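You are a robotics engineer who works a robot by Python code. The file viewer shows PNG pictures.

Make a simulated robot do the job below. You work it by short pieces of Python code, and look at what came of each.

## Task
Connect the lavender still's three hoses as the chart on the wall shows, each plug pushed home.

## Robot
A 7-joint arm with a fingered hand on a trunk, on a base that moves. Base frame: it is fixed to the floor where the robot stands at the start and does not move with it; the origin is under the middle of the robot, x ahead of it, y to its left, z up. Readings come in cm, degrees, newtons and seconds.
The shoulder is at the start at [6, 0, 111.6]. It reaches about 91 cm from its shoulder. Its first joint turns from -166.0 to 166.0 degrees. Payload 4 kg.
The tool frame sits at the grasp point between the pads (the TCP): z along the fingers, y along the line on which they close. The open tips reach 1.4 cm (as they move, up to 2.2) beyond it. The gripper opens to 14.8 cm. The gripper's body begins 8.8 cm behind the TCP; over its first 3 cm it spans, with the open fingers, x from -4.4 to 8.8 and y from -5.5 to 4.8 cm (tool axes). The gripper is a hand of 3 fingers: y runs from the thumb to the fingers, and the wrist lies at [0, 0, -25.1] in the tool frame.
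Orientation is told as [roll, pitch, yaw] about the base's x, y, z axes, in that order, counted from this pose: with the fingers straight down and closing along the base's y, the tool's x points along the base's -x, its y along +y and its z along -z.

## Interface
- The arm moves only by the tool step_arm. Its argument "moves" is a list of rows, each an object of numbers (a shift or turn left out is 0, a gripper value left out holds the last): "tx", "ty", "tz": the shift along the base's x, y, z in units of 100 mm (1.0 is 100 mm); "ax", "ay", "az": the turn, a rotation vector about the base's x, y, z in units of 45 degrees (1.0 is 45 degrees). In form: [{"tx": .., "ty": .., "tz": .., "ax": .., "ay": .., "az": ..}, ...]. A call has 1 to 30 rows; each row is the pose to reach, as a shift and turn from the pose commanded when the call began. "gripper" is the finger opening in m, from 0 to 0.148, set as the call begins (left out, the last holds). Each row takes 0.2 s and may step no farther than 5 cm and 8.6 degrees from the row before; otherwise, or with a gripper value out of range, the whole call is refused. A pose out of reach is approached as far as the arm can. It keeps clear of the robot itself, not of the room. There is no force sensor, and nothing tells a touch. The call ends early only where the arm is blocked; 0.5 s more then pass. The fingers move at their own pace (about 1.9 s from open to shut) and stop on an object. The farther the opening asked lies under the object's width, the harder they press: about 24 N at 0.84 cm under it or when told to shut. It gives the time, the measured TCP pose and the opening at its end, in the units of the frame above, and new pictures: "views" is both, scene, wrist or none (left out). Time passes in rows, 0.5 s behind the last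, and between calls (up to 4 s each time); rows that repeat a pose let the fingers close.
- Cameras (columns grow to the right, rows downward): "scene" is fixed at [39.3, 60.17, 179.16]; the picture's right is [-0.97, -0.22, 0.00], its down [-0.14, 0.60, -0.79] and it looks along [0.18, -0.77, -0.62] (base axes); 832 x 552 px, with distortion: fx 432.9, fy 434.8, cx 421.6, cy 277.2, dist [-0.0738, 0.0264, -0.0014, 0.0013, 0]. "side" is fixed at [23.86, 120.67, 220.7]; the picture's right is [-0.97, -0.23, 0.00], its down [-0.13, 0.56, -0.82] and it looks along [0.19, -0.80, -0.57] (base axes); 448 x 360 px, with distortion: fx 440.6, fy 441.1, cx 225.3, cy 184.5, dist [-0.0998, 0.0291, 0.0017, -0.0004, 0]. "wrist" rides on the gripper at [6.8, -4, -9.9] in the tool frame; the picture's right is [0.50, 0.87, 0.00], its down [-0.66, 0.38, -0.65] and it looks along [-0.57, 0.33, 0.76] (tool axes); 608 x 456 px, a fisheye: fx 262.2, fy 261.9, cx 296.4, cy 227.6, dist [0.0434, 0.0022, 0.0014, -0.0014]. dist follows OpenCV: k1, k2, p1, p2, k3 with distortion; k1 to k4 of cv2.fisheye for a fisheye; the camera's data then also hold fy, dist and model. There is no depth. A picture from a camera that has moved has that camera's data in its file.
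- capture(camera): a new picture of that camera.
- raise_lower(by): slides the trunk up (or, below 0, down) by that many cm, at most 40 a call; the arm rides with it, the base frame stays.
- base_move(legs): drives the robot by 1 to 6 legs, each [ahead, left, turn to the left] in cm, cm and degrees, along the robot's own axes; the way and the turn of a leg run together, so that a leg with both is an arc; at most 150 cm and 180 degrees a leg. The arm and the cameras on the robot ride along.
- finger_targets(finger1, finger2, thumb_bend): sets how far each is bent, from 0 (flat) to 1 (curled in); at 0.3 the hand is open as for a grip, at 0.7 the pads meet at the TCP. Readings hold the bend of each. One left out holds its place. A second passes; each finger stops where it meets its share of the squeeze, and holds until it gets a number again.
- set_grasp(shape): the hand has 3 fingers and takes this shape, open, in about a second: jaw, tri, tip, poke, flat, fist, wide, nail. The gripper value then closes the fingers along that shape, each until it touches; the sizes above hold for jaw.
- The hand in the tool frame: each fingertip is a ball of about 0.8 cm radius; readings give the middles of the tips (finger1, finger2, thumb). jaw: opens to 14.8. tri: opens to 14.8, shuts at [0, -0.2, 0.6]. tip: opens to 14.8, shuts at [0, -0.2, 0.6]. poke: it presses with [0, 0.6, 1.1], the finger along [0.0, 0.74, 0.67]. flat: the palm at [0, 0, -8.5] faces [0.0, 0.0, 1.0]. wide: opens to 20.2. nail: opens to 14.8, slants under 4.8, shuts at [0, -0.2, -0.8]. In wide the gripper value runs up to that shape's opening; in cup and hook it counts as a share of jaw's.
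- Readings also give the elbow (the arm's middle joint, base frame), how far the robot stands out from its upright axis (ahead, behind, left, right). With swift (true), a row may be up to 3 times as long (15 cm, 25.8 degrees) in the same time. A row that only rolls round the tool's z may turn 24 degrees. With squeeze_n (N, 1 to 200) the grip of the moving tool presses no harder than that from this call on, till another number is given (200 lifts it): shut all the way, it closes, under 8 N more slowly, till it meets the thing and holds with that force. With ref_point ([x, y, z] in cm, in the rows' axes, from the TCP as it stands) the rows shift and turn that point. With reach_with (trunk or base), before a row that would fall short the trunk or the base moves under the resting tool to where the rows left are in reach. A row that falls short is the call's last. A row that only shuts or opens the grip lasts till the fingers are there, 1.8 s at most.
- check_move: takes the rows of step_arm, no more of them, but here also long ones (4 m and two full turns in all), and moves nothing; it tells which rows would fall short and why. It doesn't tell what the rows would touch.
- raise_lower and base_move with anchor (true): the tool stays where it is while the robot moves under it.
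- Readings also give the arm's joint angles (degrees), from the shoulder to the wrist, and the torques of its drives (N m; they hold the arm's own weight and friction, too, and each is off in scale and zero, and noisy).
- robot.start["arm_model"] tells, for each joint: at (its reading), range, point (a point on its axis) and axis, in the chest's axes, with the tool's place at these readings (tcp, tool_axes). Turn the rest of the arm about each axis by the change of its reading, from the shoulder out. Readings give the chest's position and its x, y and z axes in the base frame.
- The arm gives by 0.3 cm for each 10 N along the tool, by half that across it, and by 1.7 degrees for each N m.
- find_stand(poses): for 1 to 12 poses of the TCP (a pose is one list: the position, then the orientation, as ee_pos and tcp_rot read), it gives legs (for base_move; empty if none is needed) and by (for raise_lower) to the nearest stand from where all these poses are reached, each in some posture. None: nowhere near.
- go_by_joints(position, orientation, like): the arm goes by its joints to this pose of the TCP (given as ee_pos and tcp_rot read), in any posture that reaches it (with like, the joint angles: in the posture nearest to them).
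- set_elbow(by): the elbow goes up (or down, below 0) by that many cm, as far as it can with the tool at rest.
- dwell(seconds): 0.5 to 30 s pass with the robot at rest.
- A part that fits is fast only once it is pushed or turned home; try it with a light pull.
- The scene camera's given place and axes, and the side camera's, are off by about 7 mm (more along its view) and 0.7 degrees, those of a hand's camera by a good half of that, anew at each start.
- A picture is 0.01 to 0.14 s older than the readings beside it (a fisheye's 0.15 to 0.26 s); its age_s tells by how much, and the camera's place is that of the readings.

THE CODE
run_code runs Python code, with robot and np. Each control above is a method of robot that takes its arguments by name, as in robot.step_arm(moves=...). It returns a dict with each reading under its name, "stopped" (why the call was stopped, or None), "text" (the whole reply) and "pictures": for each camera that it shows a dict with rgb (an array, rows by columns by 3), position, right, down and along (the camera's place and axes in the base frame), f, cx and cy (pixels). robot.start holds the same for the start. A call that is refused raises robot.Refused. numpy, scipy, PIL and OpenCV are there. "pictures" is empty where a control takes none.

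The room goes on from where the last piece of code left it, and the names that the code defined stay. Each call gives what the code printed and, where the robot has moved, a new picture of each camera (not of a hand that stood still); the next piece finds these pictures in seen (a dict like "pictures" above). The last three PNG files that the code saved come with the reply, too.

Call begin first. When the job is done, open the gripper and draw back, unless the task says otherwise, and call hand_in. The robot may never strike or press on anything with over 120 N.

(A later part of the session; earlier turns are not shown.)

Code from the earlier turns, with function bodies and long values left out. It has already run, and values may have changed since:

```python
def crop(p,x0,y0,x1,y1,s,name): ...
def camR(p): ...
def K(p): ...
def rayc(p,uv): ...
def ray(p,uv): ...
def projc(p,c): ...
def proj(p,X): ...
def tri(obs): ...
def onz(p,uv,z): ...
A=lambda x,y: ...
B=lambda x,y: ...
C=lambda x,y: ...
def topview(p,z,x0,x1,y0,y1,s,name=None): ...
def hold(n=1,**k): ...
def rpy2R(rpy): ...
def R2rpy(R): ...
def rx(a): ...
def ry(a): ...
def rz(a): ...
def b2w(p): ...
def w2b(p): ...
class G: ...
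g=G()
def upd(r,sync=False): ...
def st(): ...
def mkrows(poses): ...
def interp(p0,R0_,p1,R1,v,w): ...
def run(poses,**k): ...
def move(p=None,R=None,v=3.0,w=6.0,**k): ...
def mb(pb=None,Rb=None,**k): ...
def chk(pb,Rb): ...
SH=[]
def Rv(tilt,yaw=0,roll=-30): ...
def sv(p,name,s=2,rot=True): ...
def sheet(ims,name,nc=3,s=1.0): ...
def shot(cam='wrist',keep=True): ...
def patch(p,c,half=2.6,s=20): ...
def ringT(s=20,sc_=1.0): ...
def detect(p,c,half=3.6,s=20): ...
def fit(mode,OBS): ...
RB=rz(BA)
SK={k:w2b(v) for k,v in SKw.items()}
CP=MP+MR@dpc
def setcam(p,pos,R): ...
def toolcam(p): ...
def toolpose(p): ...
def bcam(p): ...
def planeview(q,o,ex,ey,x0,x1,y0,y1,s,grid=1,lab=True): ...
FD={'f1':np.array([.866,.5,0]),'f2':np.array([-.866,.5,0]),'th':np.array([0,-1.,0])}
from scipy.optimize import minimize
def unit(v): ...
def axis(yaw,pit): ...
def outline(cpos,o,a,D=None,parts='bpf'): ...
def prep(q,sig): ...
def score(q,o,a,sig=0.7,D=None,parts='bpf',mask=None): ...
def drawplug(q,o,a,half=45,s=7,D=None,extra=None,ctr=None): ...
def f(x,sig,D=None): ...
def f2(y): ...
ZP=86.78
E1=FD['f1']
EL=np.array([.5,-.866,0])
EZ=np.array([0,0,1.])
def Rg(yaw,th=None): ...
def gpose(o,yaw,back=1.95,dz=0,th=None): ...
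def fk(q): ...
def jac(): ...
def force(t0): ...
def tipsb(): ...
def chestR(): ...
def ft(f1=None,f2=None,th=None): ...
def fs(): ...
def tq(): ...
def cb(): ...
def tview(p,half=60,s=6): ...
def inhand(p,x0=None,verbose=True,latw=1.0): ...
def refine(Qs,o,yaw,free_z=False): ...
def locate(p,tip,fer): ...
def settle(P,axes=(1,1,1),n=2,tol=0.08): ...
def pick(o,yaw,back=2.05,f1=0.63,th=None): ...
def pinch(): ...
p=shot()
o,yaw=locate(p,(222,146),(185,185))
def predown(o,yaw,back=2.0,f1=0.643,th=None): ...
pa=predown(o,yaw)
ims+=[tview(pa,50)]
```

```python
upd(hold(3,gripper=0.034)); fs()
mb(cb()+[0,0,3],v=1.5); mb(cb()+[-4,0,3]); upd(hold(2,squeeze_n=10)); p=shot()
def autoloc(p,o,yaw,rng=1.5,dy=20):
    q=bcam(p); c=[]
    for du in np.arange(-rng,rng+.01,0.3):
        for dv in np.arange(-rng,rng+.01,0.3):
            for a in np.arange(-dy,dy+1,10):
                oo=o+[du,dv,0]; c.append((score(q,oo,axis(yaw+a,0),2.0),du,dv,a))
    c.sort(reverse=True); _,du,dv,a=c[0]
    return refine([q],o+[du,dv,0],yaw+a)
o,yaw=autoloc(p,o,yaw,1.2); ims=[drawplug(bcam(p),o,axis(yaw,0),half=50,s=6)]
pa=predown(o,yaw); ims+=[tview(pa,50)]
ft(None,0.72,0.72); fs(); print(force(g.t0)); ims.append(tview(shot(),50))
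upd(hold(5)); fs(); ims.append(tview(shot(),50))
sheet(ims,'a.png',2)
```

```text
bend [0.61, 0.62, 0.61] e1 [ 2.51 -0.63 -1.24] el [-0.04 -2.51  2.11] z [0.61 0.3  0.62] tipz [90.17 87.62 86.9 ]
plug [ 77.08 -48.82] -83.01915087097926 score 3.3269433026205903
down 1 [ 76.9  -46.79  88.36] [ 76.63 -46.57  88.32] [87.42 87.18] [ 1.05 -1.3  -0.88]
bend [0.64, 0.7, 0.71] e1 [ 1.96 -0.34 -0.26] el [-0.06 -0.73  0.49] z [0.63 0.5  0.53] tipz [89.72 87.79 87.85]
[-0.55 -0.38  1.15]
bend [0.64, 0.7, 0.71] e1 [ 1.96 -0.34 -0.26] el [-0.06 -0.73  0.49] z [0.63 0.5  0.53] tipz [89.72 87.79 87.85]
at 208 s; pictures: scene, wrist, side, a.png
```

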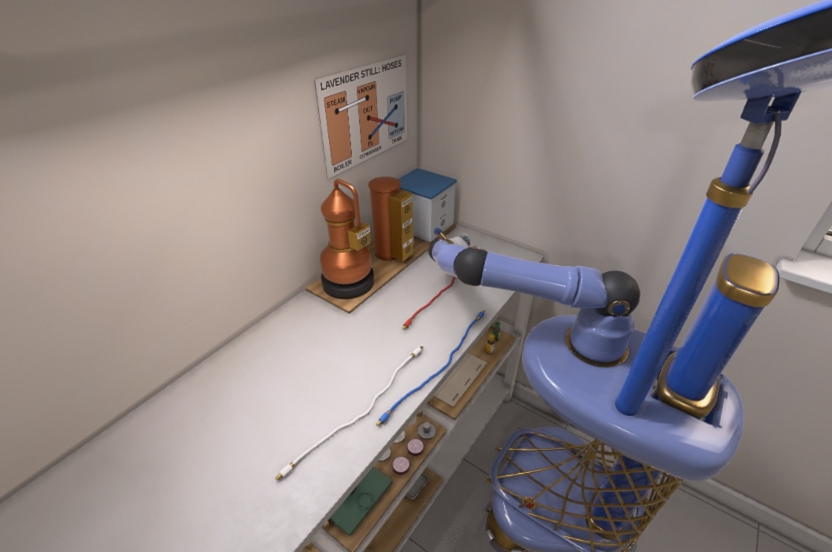

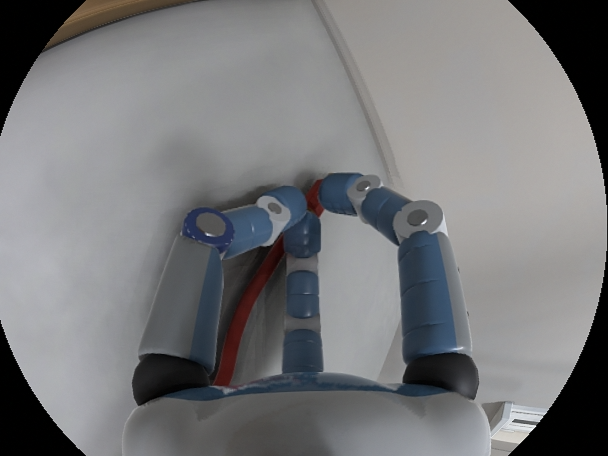

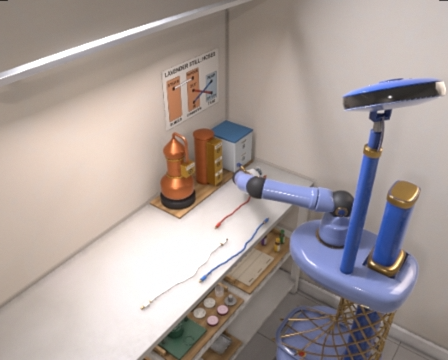

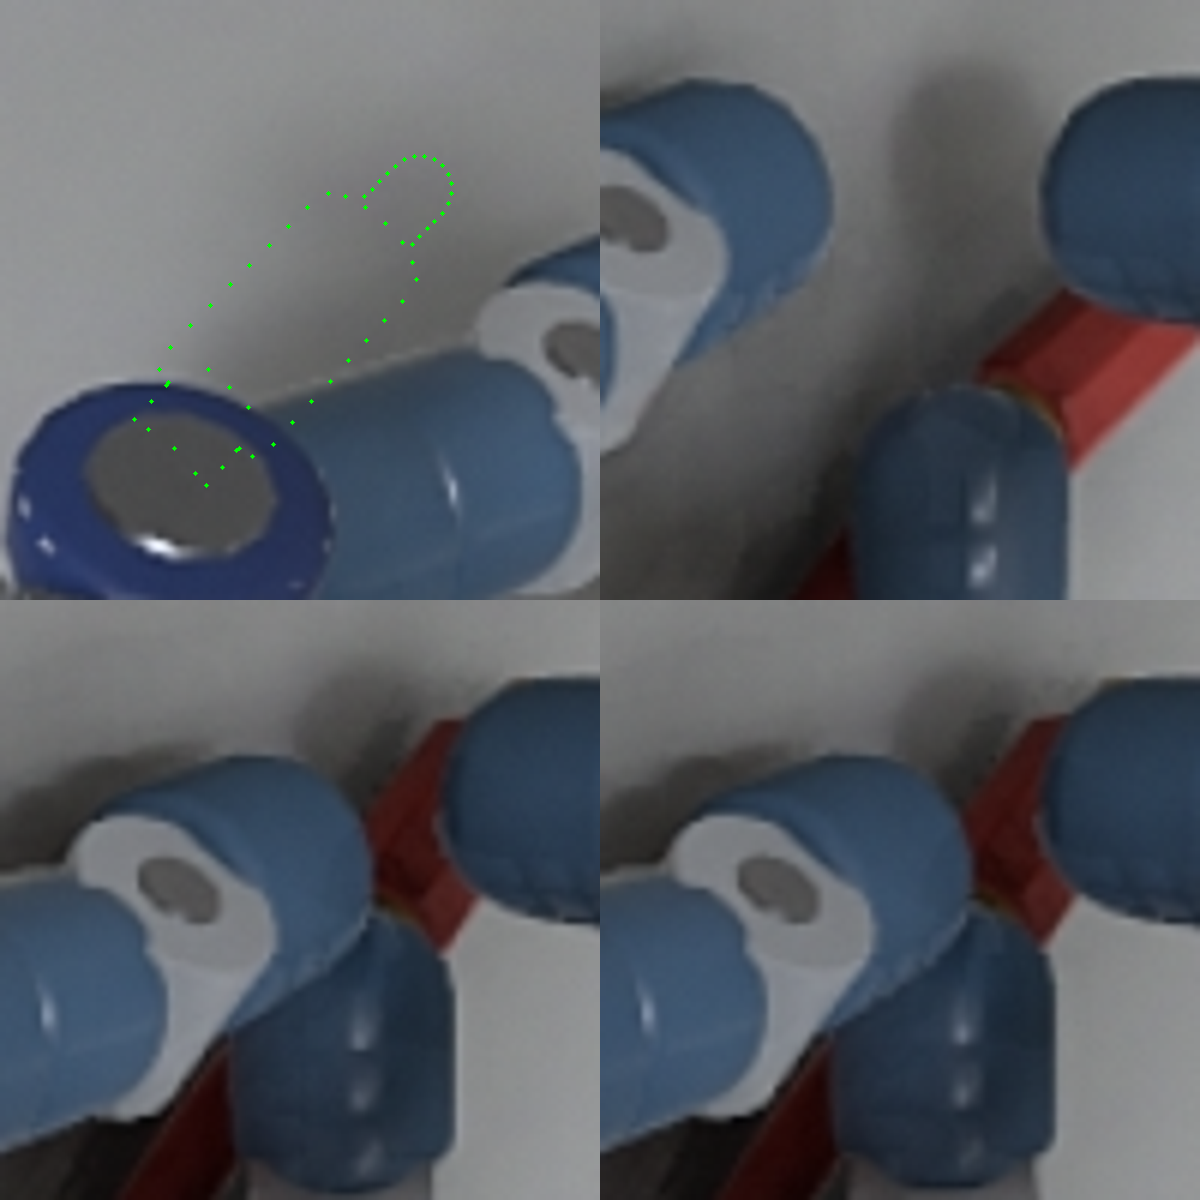

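```python
upd(hold(3,gripper=0.034)); fs()
mb(cb()+[0,0,3],v=1.5); mb(cb()+[-5,0,3]); upd(hold(2)); p=shot(); sv(p,'a.png')
```

```text
bend [0.61, 0.62, 0.61] e1 [ 2.48 -0.92 -1.24] el [ 0.11 -2.13  2.17] z [0.58 0.4  0.61] tipz [90.44 87.59 87.21]
at 211 s; pictures: scene, wrist, side, a.png
```

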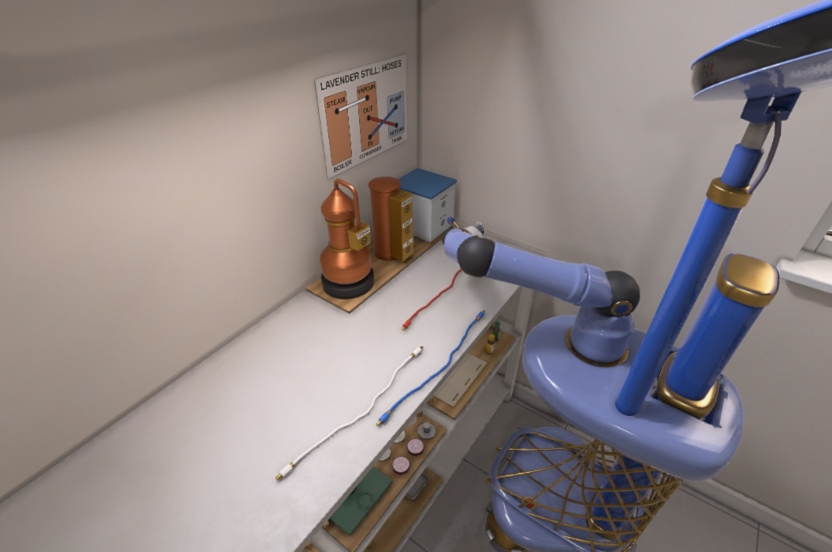

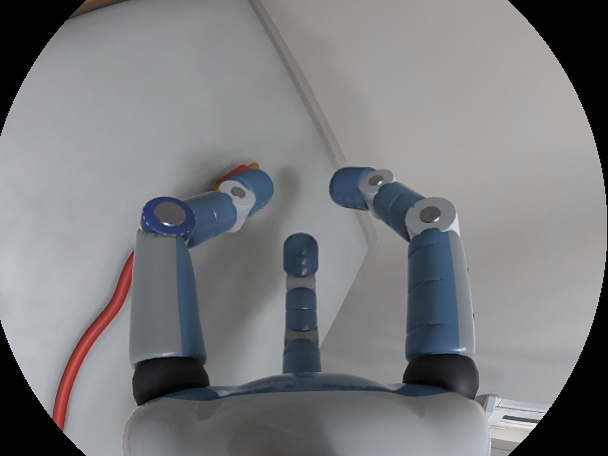

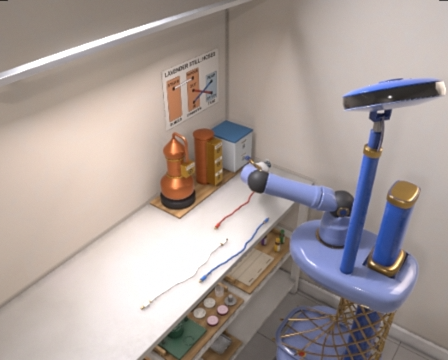

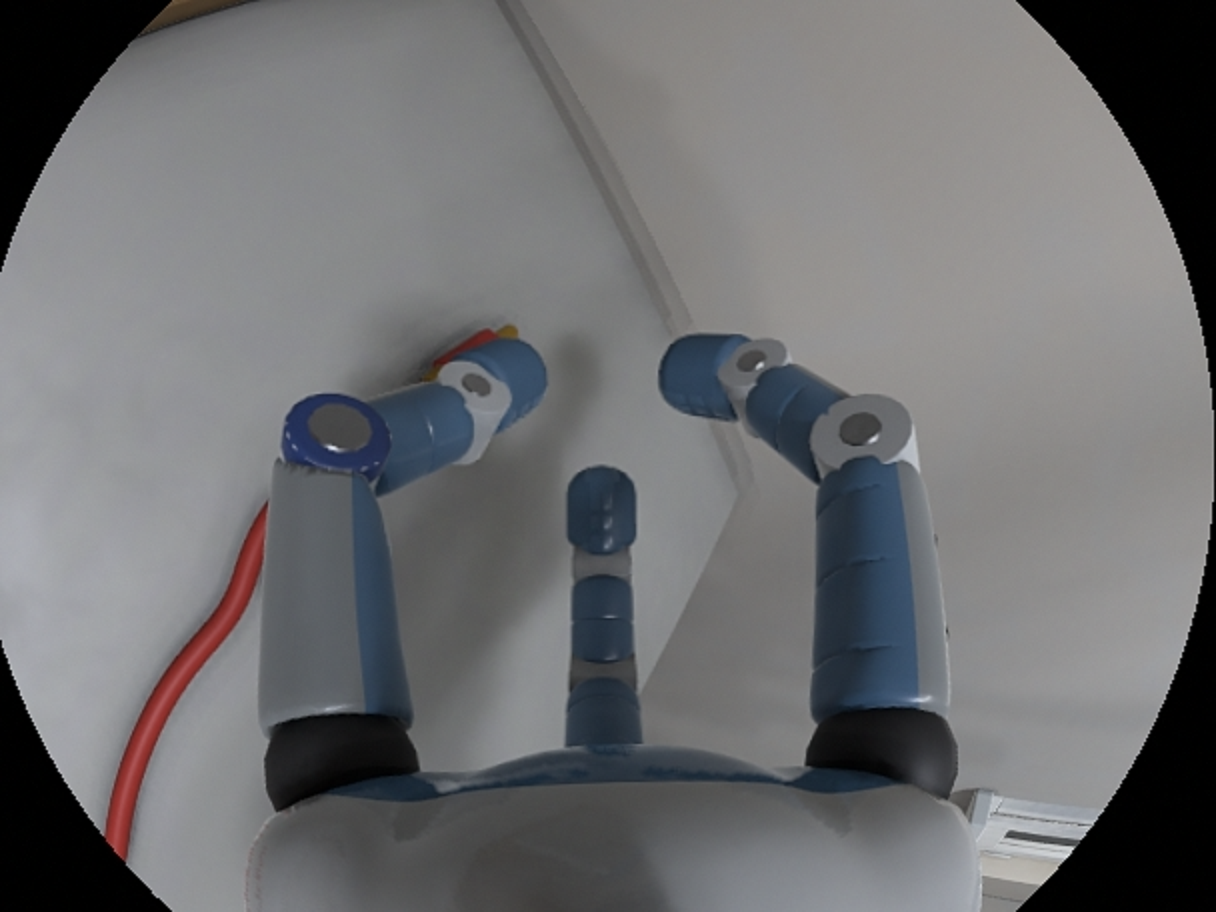

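```python
def look(o,yaw,th=None):
    P,R=gpose(o,yaw,back=6.5,dz=4.5,th=th); P=P+axis(yaw-90,0)*3
    if cb()[2]<P[2]-1: mb([cb()[0],cb()[1],P[2]],v=1.5)
    mb(P,R,v=2); upd(hold(2)); return shot()
def autoloc(p,o,yaw,rng=2.4,dy=30):
    q=bcam(p); c=[]
    for du in np.arange(-rng,rng+.01,0.3):
        for dv in np.arange(-rng,rng+.01,0.3):
            for a in np.arange(-dy,dy+1,10):
                oo=o+[du,dv,0]; c.append((score(q,oo,axis(yaw+a,0),2.0),du,dv,a))
    c.sort(reverse=True); _,du,dv,a=c[0]
    o,yaw=refine([q],o+[du,dv,0],yaw+a); g.score=score(q,o,axis(yaw,0)); return o,yaw
d=onz(bcam(p),(250,167),ZP); print(d)
p=look(d,-90); o,yaw=autoloc(p,np.array([d[0],d[1]+1,ZP]),-100); ims=[drawplug(bcam(p),o,axis(yaw,0),half=50,s=6)]
if g.score>12:
    pa=predown(o,yaw); ims+=[tview(pa,50)]
    ft(None,0.72,0.72); fs(); print(force(g.t0)); ims.append(tview(shot(),50))
    upd(hold(5)); fs(); ims.append(tview(shot(),50))
sheet(ims,'a.png',2)
```

```text
[ 73.01 -51.75  86.78]
plug [ 72.92 -51.01] -96.44006515579196 score 17.687607799137076
down 6 [ 73.03 -49.05  87.86] [ 72.94 -48.83  87.82] [86.7  86.75] [-0.97  0.04 -3.29]
bend [0.64, 0.64, 0.69] e1 [ 1.91 -0.79 -0.76] el [ 0.07 -1.53  1.19] z [0.61 0.7  0.75] tipz [89.1  86.72 86.72]
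[-1.71  0.88 -1.51]
bend [0.64, 0.63, 0.69] e1 [ 1.91 -0.87 -0.8 ] el [ 0.07 -1.69  1.34] z [0.61 0.79 0.84] tipz [89.36 86.86 86.9 ]
at 224 s; pictures: scene, wrist, side, a.png
```

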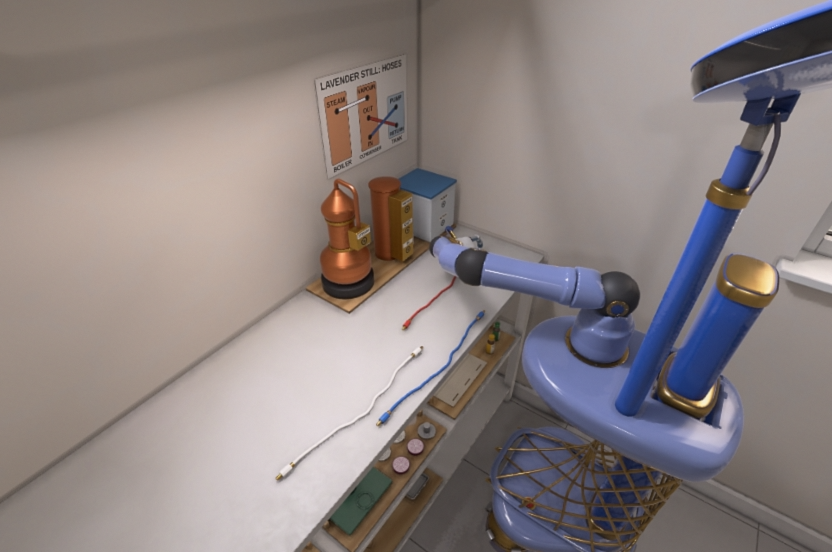

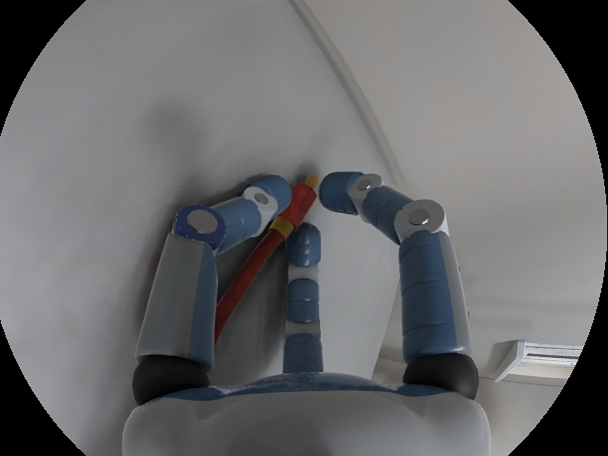

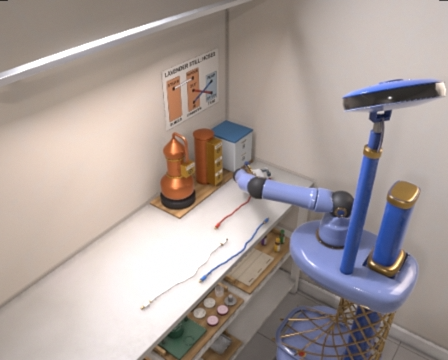

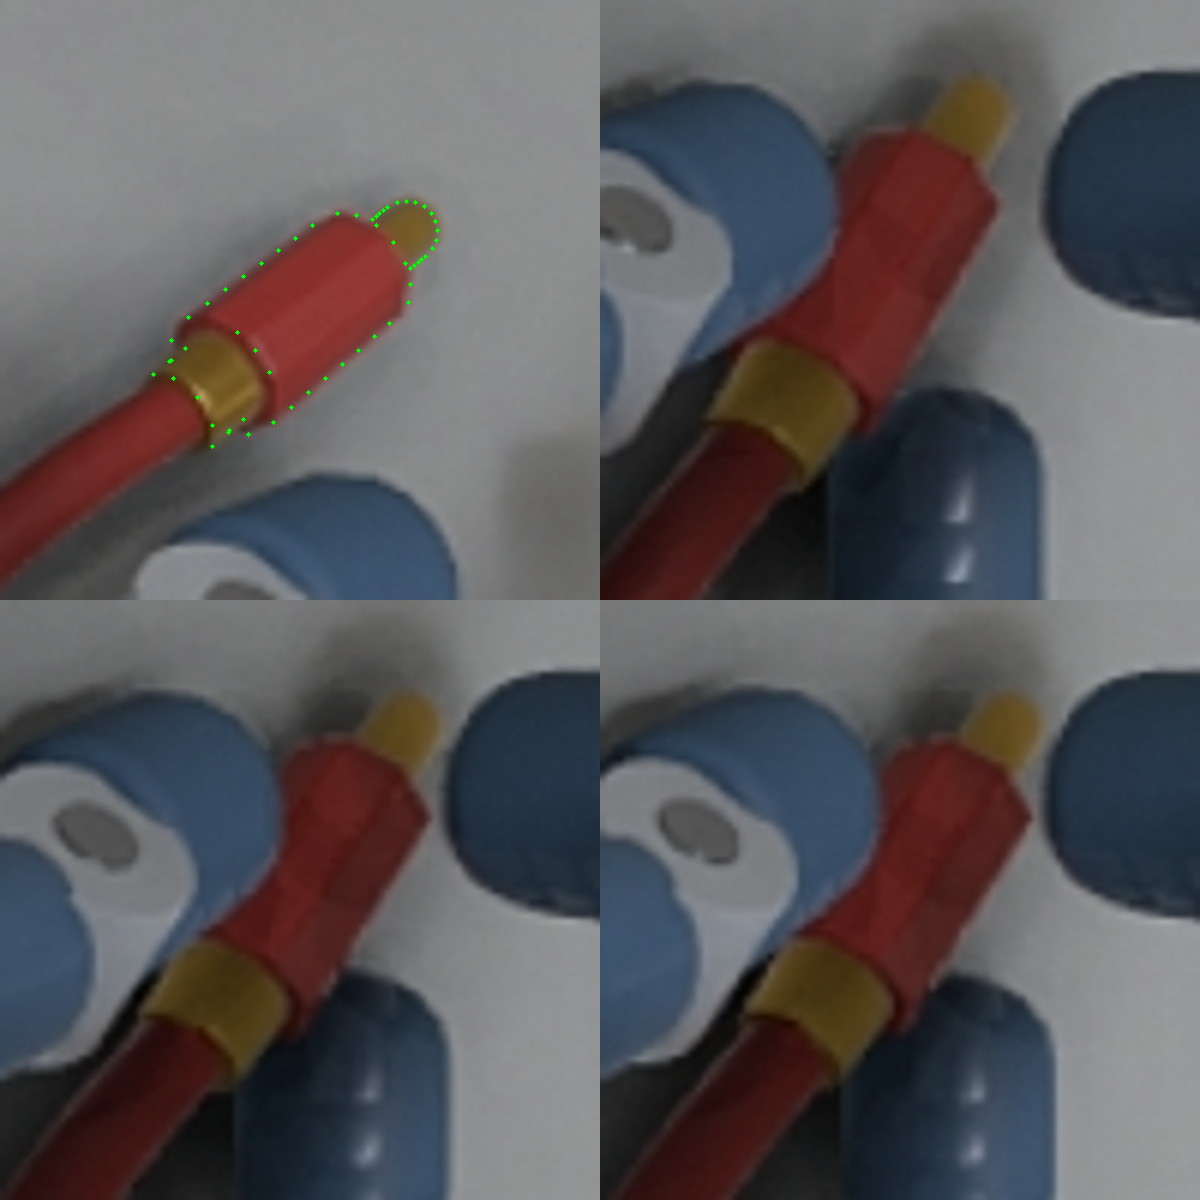

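```python
ims=[]
for dz in (0.3,0.7,2):
    mb(cb()+[0,0,dz],v=0.4); fs(); ims.append(tview(shot(),50))
sheet(ims,'a.png',3)
```

```text
bend [0.64, 0.62, 0.69] e1 [ 1.91 -0.85 -0.79] el [ 0.07 -1.9   1.43] z [0.61 0.93 1.03] tipz [89.59 87.04 87.04]
bend [0.64, 0.62, 0.69] e1 [ 1.91 -0.85 -0.77] el [ 0.07 -1.9   1.48] z [0.61 0.93 0.88] tipz [90.32 87.77 87.86]
bend [0.64, 0.62, 0.69] e1 [ 1.91 -0.85 -0.77] el [ 0.07 -1.9   1.48] z [0.61 0.93 0.88] tipz [92.05 89.5  89.59]
at 227 s; pictures: scene, wrist, side, a.png
```

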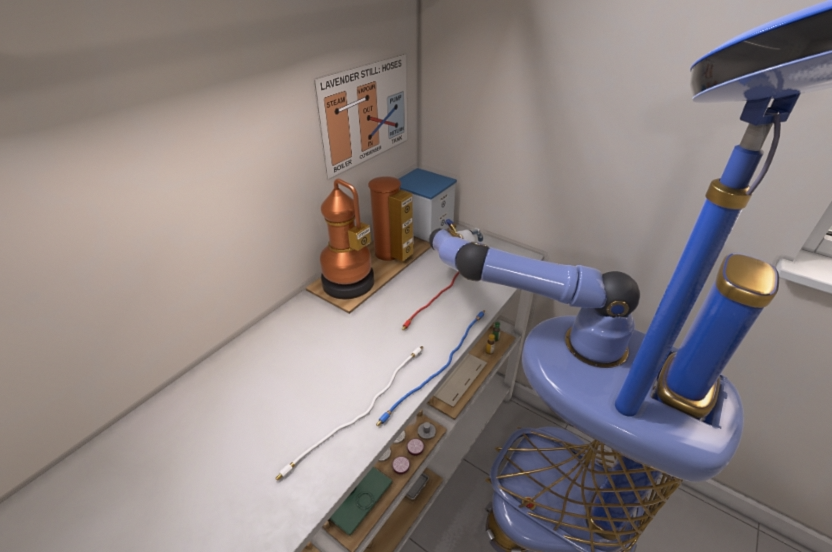

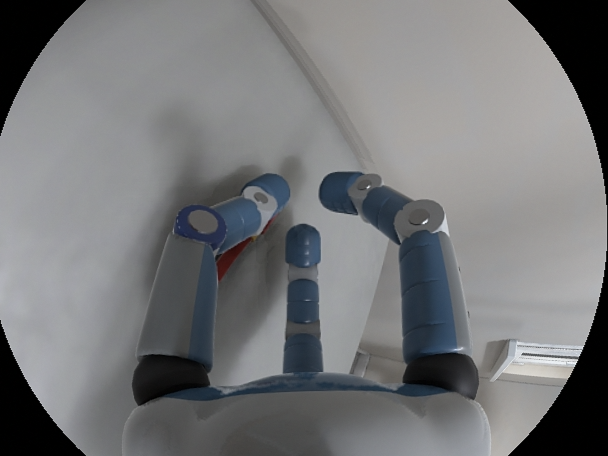

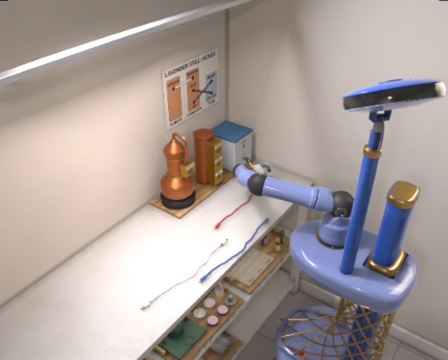

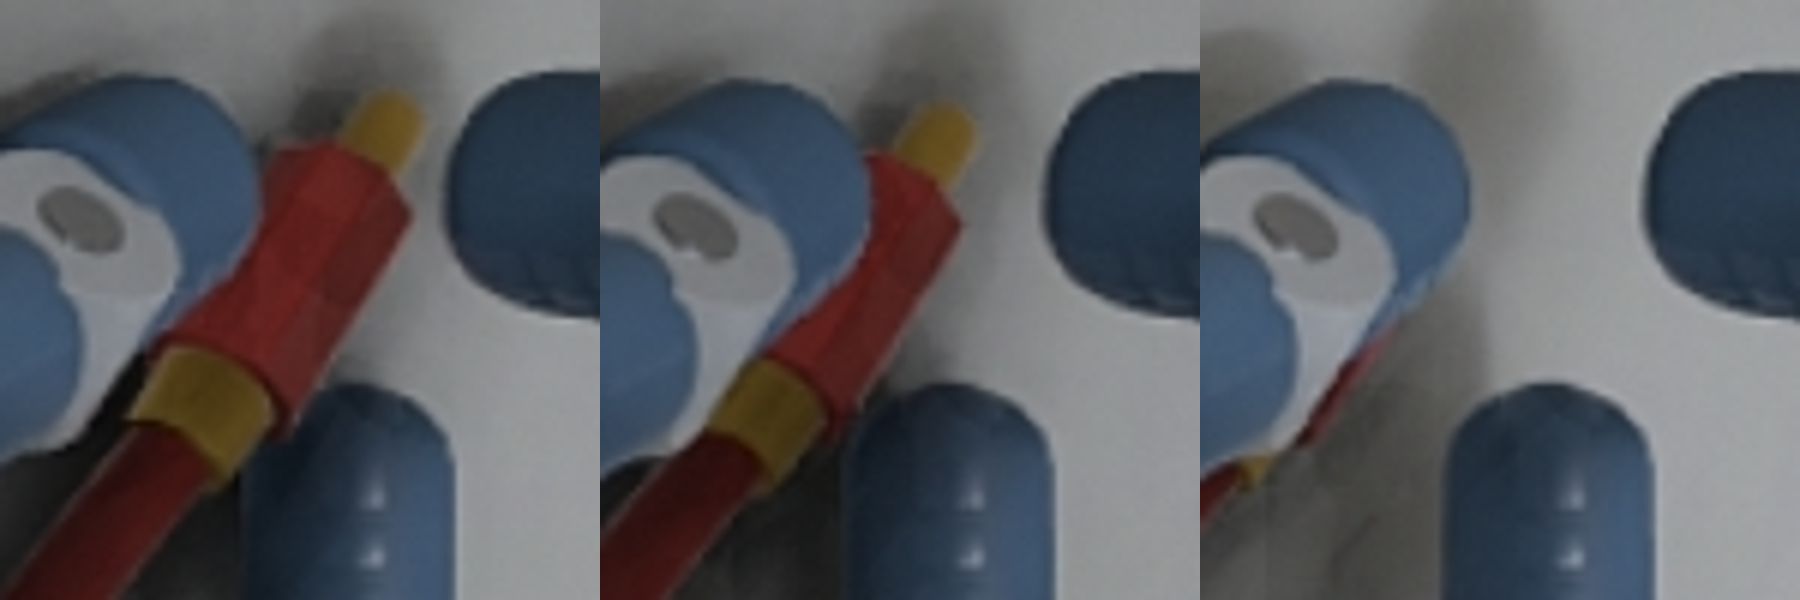

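```python
upd(hold(3,gripper=0.034))
p=look(o,yaw); o,yaw=autoloc(p,o,yaw,0.9,10); ims=[drawplug(bcam(p),o,axis(yaw,0),half=50,s=6)]
def predown(o,yaw,back=2.0,f1=0.643,th=None,pre=0.648):
    P,R=gpose(o,yaw,back=back,dz=3,th=th); mb(P,R,v=1.5)
    ft(f1,0.62,0.62)
    P,R=gpose(o,yaw,back=back,dz=1.5,th=th)
    mb(P,R,v=0.8); settle(P,(1,1,0),1)
    mb(cb()+[0,0,-0.7],v=0.35)
    ft(None,pre,pre-0.002); mb(cb()+[0,0,-0.1]); t0=tq(); log=[]
    for i in range(14):
        mb(cb()+[0,0,-0.08]); F=force(t0); log.append((cb()[2],tipsb()[1:,2].mean(),F[2]))
        if F[2]<-1.5: break
    print(np.array(log).T)
    mb(cb()+[0,0,0.35]); mb(cb()+[0,0,-0.15]); print('down',i,cb(),w2b(g.p),tipsb()[1:,2],force(t0)); g.t0=t0; fs()
    return shot()
if g.score>12:
    pa=predown(o,yaw); ims+=[tview(pa,50)]
    ft(None,0.72,0.72); fs(); print(force(g.t0)); ims.append(tview(shot(),50))
    mb(cb()+[0,0,0.4]); fs(); ims.append(tview(shot(),50))
    mb(cb()+[0,0,2.5],v=0.7); fs(); ims.append(tview(shot(),50))
    upd(hold(10)); fs(); ims.append(tview(shot(),50))
sheet(ims,'a.png',3)
```

```text
plug [ 72.39 -51.25] -97.58240936204115 score 16.991150028847425
[[88.4  88.32 88.24 88.16 88.08 88.   87.92 87.84]
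 [87.38 87.38 87.19 86.93 86.9  86.89 86.87 86.81]
 [ 0.14  1.15  0.16  0.95 -0.05 -0.12 -1.19 -3.49]]
down 7 [ 72.64 -49.27  88.04] [ 72.43 -48.99  88.09] [86.93 86.9 ] [-0.13  0.04  0.03]
bend [0.64, 0.64, 0.65] e1 [ 1.99 -1.   -1.  ] el [-0.01 -1.65  1.67] z [0.59 0.6  0.65] tipz [89.53 86.93 86.9 ]
bend [0.64, 0.63, 0.7] e1 [ 1.99 -0.6  -0.44] el [-0.01 -1.88  0.65] z [0.59 0.78 0.54] tipz [89.53 87.19 87.44]
[-0.7   0.54  0.77]
bend [0.64, 0.63, 0.7] e1 [ 1.99 -0.68 -0.38] el [-0.01 -1.87  0.64] z [0.59 0.9  0.58] tipz [89.9  87.42 87.84]
bend [0.64, 0.62, 0.7] e1 [ 1.99 -0.72 -0.38] el [-0.01 -1.97  0.64] z [0.59 0.91 0.58] tipz [92.58 90.07 90.52]
bend [0.64, 0.62, 0.7] e1 [ 1.99 -0.72 -0.38] el [-0.01 -1.97  0.64] z [0.59 0.91 0.58] tipz [92.58 90.07 90.52]
at 245 s; pictures: scene, wrist, side, a.png
```

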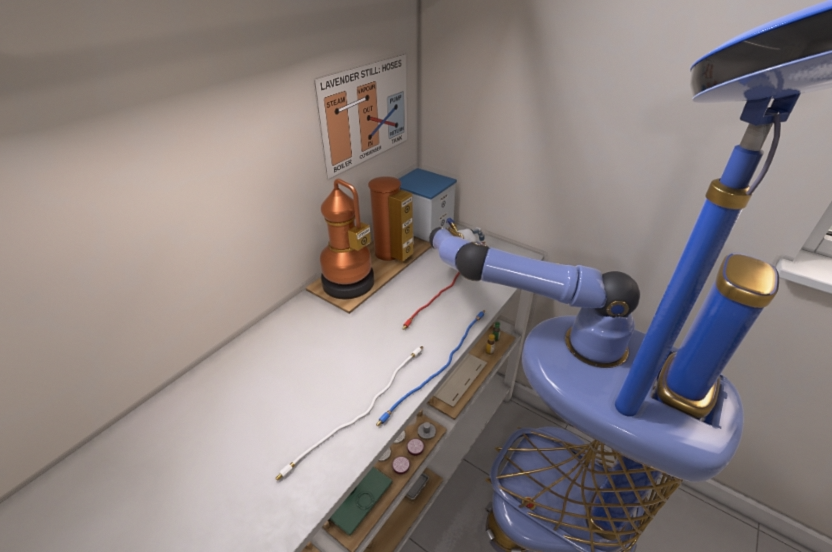

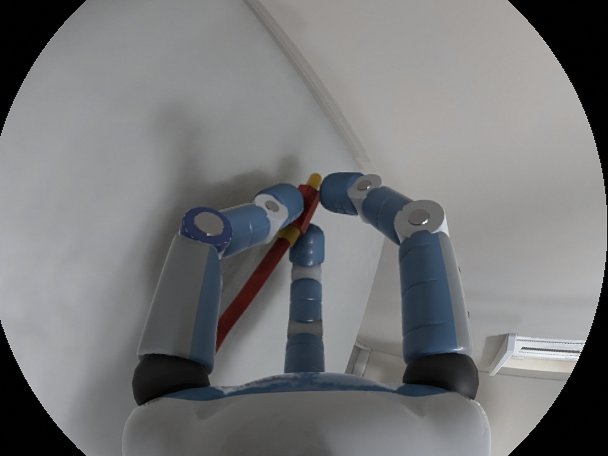

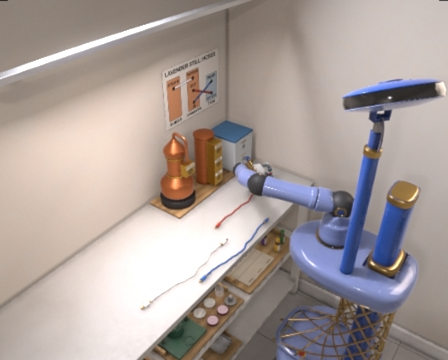

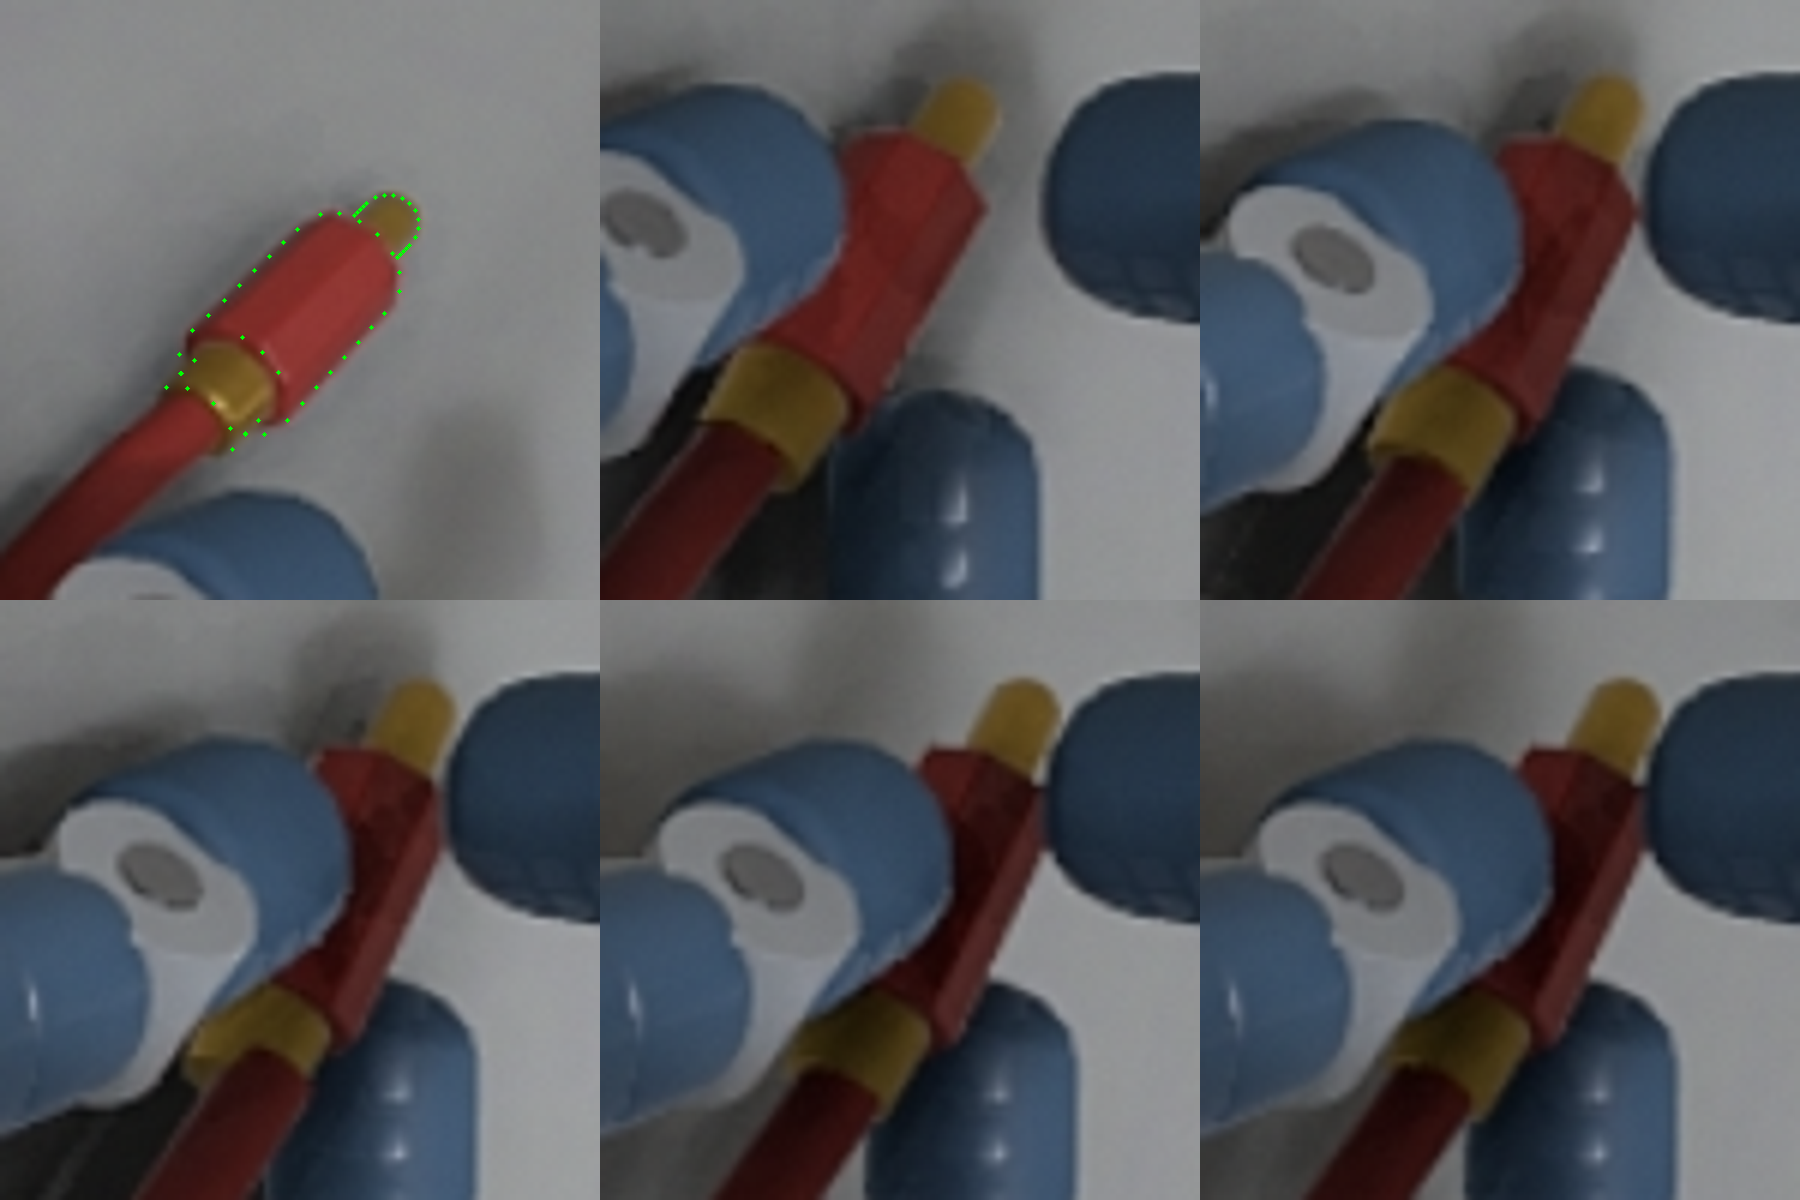

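```python
def segdist(c,P,A_,B_):
    # distance from the sight lines c->P to the segment A-B, only if nearer than P
    d=P-c; L=np.linalg.norm(d,axis=1); d=d/L[:,None]; best=np.full(len(P),9.)
    for t in np.linspace(0,1,5):
        X=A_+(B_-A_)*t-c; s=d@X; e=np.linalg.norm(X[None]-d*s[:,None],axis=1); e[s>L+0.3]=9; best=np.minimum(best,e)
    return best
def inhand(p,x0=None,verbose=True,wl=20,wd=0.3):
    q=toolcam(p); T=np.array(p['tips']); mid=(T[1]+T[2])/2; link=unit(T[2]-T[1])
    th=np.radians(60); A0=np.cos(th)*E1+np.sin(th)*EZ; UP=np.sin(th)*E1-np.cos(th)*EZ
    Bm=np.stack([A0,EL,UP],1)
    def un(x): return mid+Bm@x[:3], Bm@axis(x[3]*10,x[4]*10)
    def mk(o,a):
        P,_,_=outline(q['position'],o,a)
        return ((segdist(CP,P,T[2],T[2]+FD['th']*1.6-EZ*2.0)>0.98)&(segdist(CP,P,T[0],T[0]+FD['f1']*1.6-EZ*1.5)>0.92))*1.0
    def f(x,sig,m):
        o,a=un(x); s=(mid-o)@a; c=o+a*s-mid
        return -score(q,o,a,sig,mask=lambda P,T_:m)/m.mean()+wl*(c@link)**2+wd*(np.degrees(a@link)/10)**2
    best=None
    for xs in ([x0] if x0 is not None else [[f_,0,u_,0,p_] for f_ in (1.6,2.0) for u_,p_ in ((-.2,0),(.1,0),(.3,1))]):
        x=np.array(xs,float)
        for sig in (1.5,0.7):
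            m=mk(*un(x))
            s=minimize(f,x,args=(sig,m),method='Nelder-Mead',options=dict(initial_simplex=np.vstack([x,x+np.diag([.1,.1,.1,.3,.3])]),xatol=.005,fatol=.005)); x=s.x
        if best is None or s.fun<best[0]: best=(s.fun,x)
    x=best[1]; o,a=un(x)
    if verbose: print('inhand',x[:3],'yaw,pitch',x[3:]*10,'score %.1f'%-best[0],'link',Bm.T@link,'tip',Bm.T@(o+a*1.03),'f1 rel sh',Bm.T@(T[0]-o))
    return o,a,x,q
p=shot(); ot,at,x,q=inhand(p); ims=[drawplug(q,ot,at,half=50,s=6)]
mb([74,-49,94],None,v=1.5)
mb([78,-51,94],Rg(-50),v=1.5,w=5); st(); print(w2b(g.r['elbow']))
mb([82,-52,94],Rg(0),v=1.5,w=5); st(); print(w2b(g.r['elbow'])); upd(hold(2)); fs()
p=shot(); ot,at,x,q=inhand(p); ims+=[drawplug(q,ot,at,half=50,s=6)]
sheet(ims,'a.png',2)
```

```text
inhand [ 2.    0.29 -0.09] yaw,pitch [6.85 2.92] score 18.6 link [-0.04  0.98  0.17] tip [ 3.39 -0.26 -0.88] f1 rel sh [-0.86  0.37  2.37]
t 248.8 bench [ 78.04 -50.74  93.95] rpy [41.2, 48.7, 156.4] q [-23.1, 69.6, -59.6, 103.8, -10.9, -17.8, 134.5] w 0.83 stop None
[ 51.45  -9.02 123.21]
t 251.3 bench [ 82.04 -51.86  93.84] rpy [40.5, 48.5, -154.1] q [4.2, 71.5, -56.7, 89.1, -45.6, -68.6, 125.7] w 0.82 stop None
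[ 53.01 -24.55 122.2 ]
bend [0.64, 0.62, 0.71] e1 [ 1.93 -0.72 -0.31] el [-0.05 -1.97  0.6 ] z [0.63 0.91 0.54] tipz [95.2  92.76 93.31]
inhand [ 2.08  0.09 -0.04] yaw,pitch [1.19 7.75] score 13.9 link [-0.04  0.98  0.2 ] tip [ 3.47 -0.57 -0.71] f1 rel sh [-0.94  0.54  2.21]
at 252 s; pictures: scene, wrist, side, a.png
```

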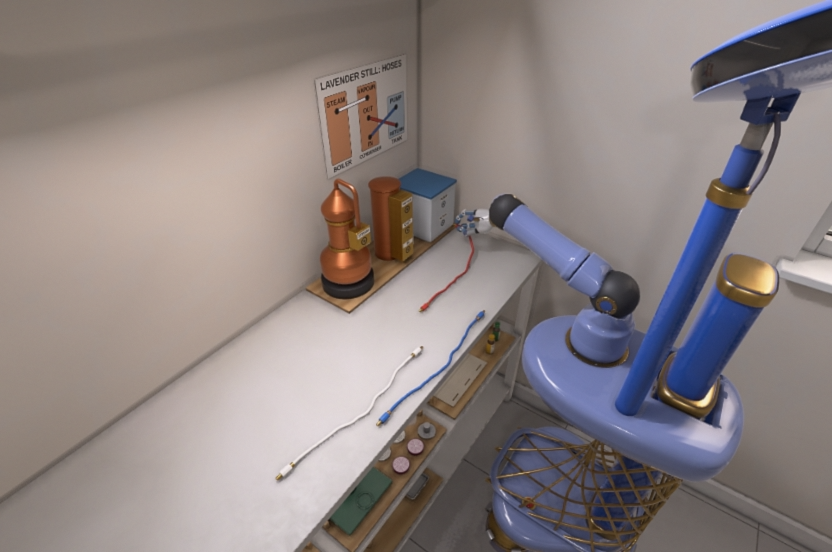

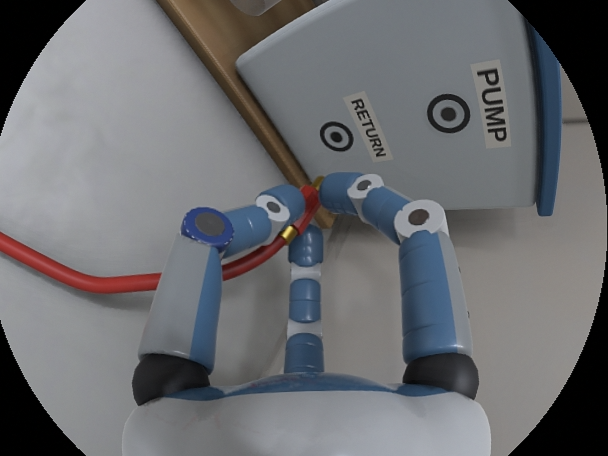

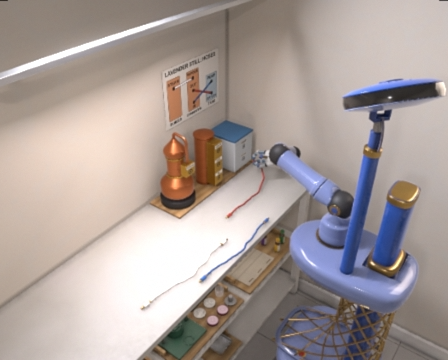

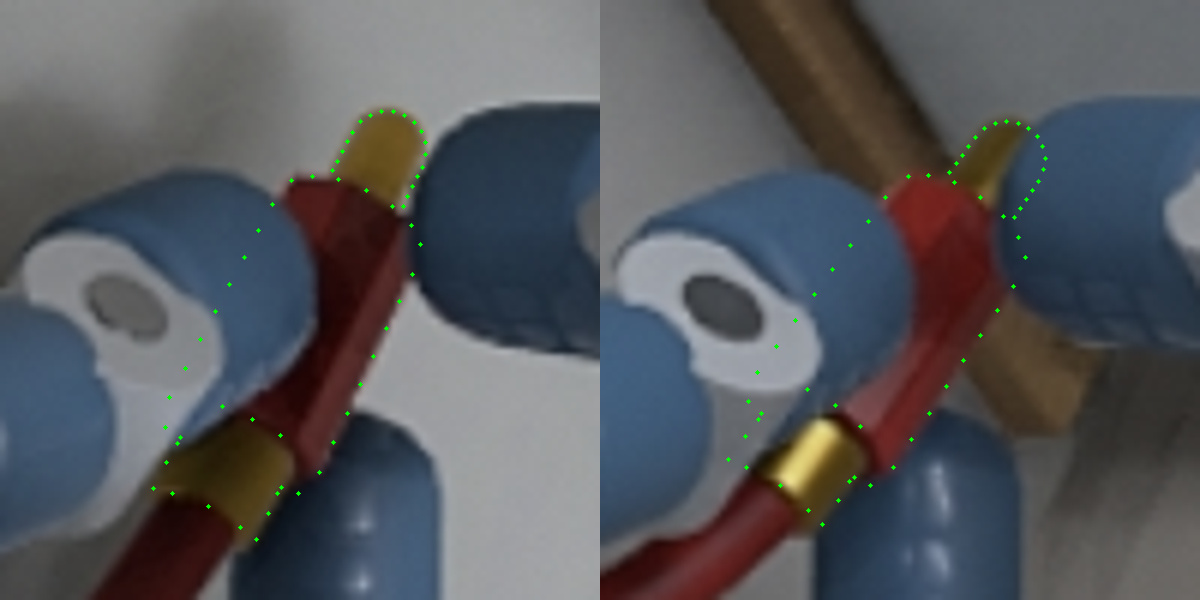

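```python
def sockmeas(p,k):
    q=bcam(p); qq=setcam(p,b2w(q['position']),RB@camR(q))
    s,uv,_=detect(qq,SK[k],half=2.6)
    if s<0.75: return s,None
    d=ray(q,uv); return s,q['position']+d*(SK[k][0]-q['position'][0])/d[0]
for k in ('ret','pump'): print(k,SK[k],sockmeas(p,k))
def state(k,x0=None,t0=None):
    p=shot(); ot,at,x,q=inhand(p,x0,verbose=False); t,R=toolpose(p)
    o=w2b(t+R@ot); a=RB.T@R@at; c=o+a*1.03; T=np.array([w2b(t+R@np.array(u)) for u in p['tips']])
    g.x=x; g.o=o; g.a=a; g.c=c; g.T=T; g.ot=ot; g.at=at
    print('ball-sock',c-SK[k],'shoulder',o-SK[k],'yaw %.1f pit %.1f'%(np.degrees(np.arctan2(a[1],a[0])),np.degrees(np.arcsin(a[2]))),'pinch',(T[1]+T[2])/2-SK[k],'sp %.2f'%np.linalg.norm(T[1]-T[2]),'f1u %.2f'%(T[0,0]-SK[k][0]),'x',x[:3],'F',force(t0) if t0 is not None else '')
    an=np.linspace(0,2*np.pi,24,endpoint=False)
    ring=np.array([SK[k]+r*np.array([0,np.cos(u),np.sin(u)]) for r in (0.48,1.35) for u in an])
    return drawplug(bcam(p),o,a,half=50,s=6,extra=ring)
ims=[state('ret',x)]
mb(cb()+(SK['ret']+[-2.5,0,0]-g.c),Rg(0,58),v=0.8); upd(hold(1)); ims.append(state('ret',g.x)); print(sockmeas(SH[-1],'ret'),sockmeas(SH[-1],'pump'))
mb(cb()+(SK['ret']+[-1.2,0,0]-g.c),v=0.5); upd(hold(1)); ims.append(state('ret',g.x)); print(sockmeas(SH[-1],'pump'))
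sheet(ims,'a.png',3)
```

```text
ret [ 90.2  -51.95  92.59] (np.float32(0.9795129), array([ 90.2 , -51.86,  92.56]))
pump [ 90.18 -52.   100.57] (np.float32(0.96835715), array([ 90.18, -51.85, 100.51]))
ball-sock [-4.66 -0.36  0.54] shoulder [-5.68 -0.39  0.4 ] yaw 1.7 pit 7.9 pinch [-7.76 -0.49  0.42] sp 2.64 f1u -6.61 x [ 2.08  0.1  -0.01] F 
ball-sock [-2.64  0.02  0.09] shoulder [-3.66  0.   -0.02] yaw 1.2 pit 6.0 pinch [-5.74 -0.09  0.08] sp 2.64 f1u -4.53 x [ 2.08  0.09 -0.04] F 
(np.float32(0.93529564), array([ 90.2 , -52.  ,  92.57])) (np.float32(0.9598725), array([ 90.18, -52.01, 100.61]))
ball-sock [-1.26 -0.03 -0.02] shoulder [-2.29 -0.06 -0.13] yaw 1.2 pit 6.1 pinch [-4.38 -0.13 -0.02] sp 2.64 f1u -3.17 x [ 2.09  0.07 -0.05] F 
(np.float32(0.95595425), array([ 90.18, -51.94, 100.54]))
at 254 s; pictures: scene, wrist, side, a.png
```

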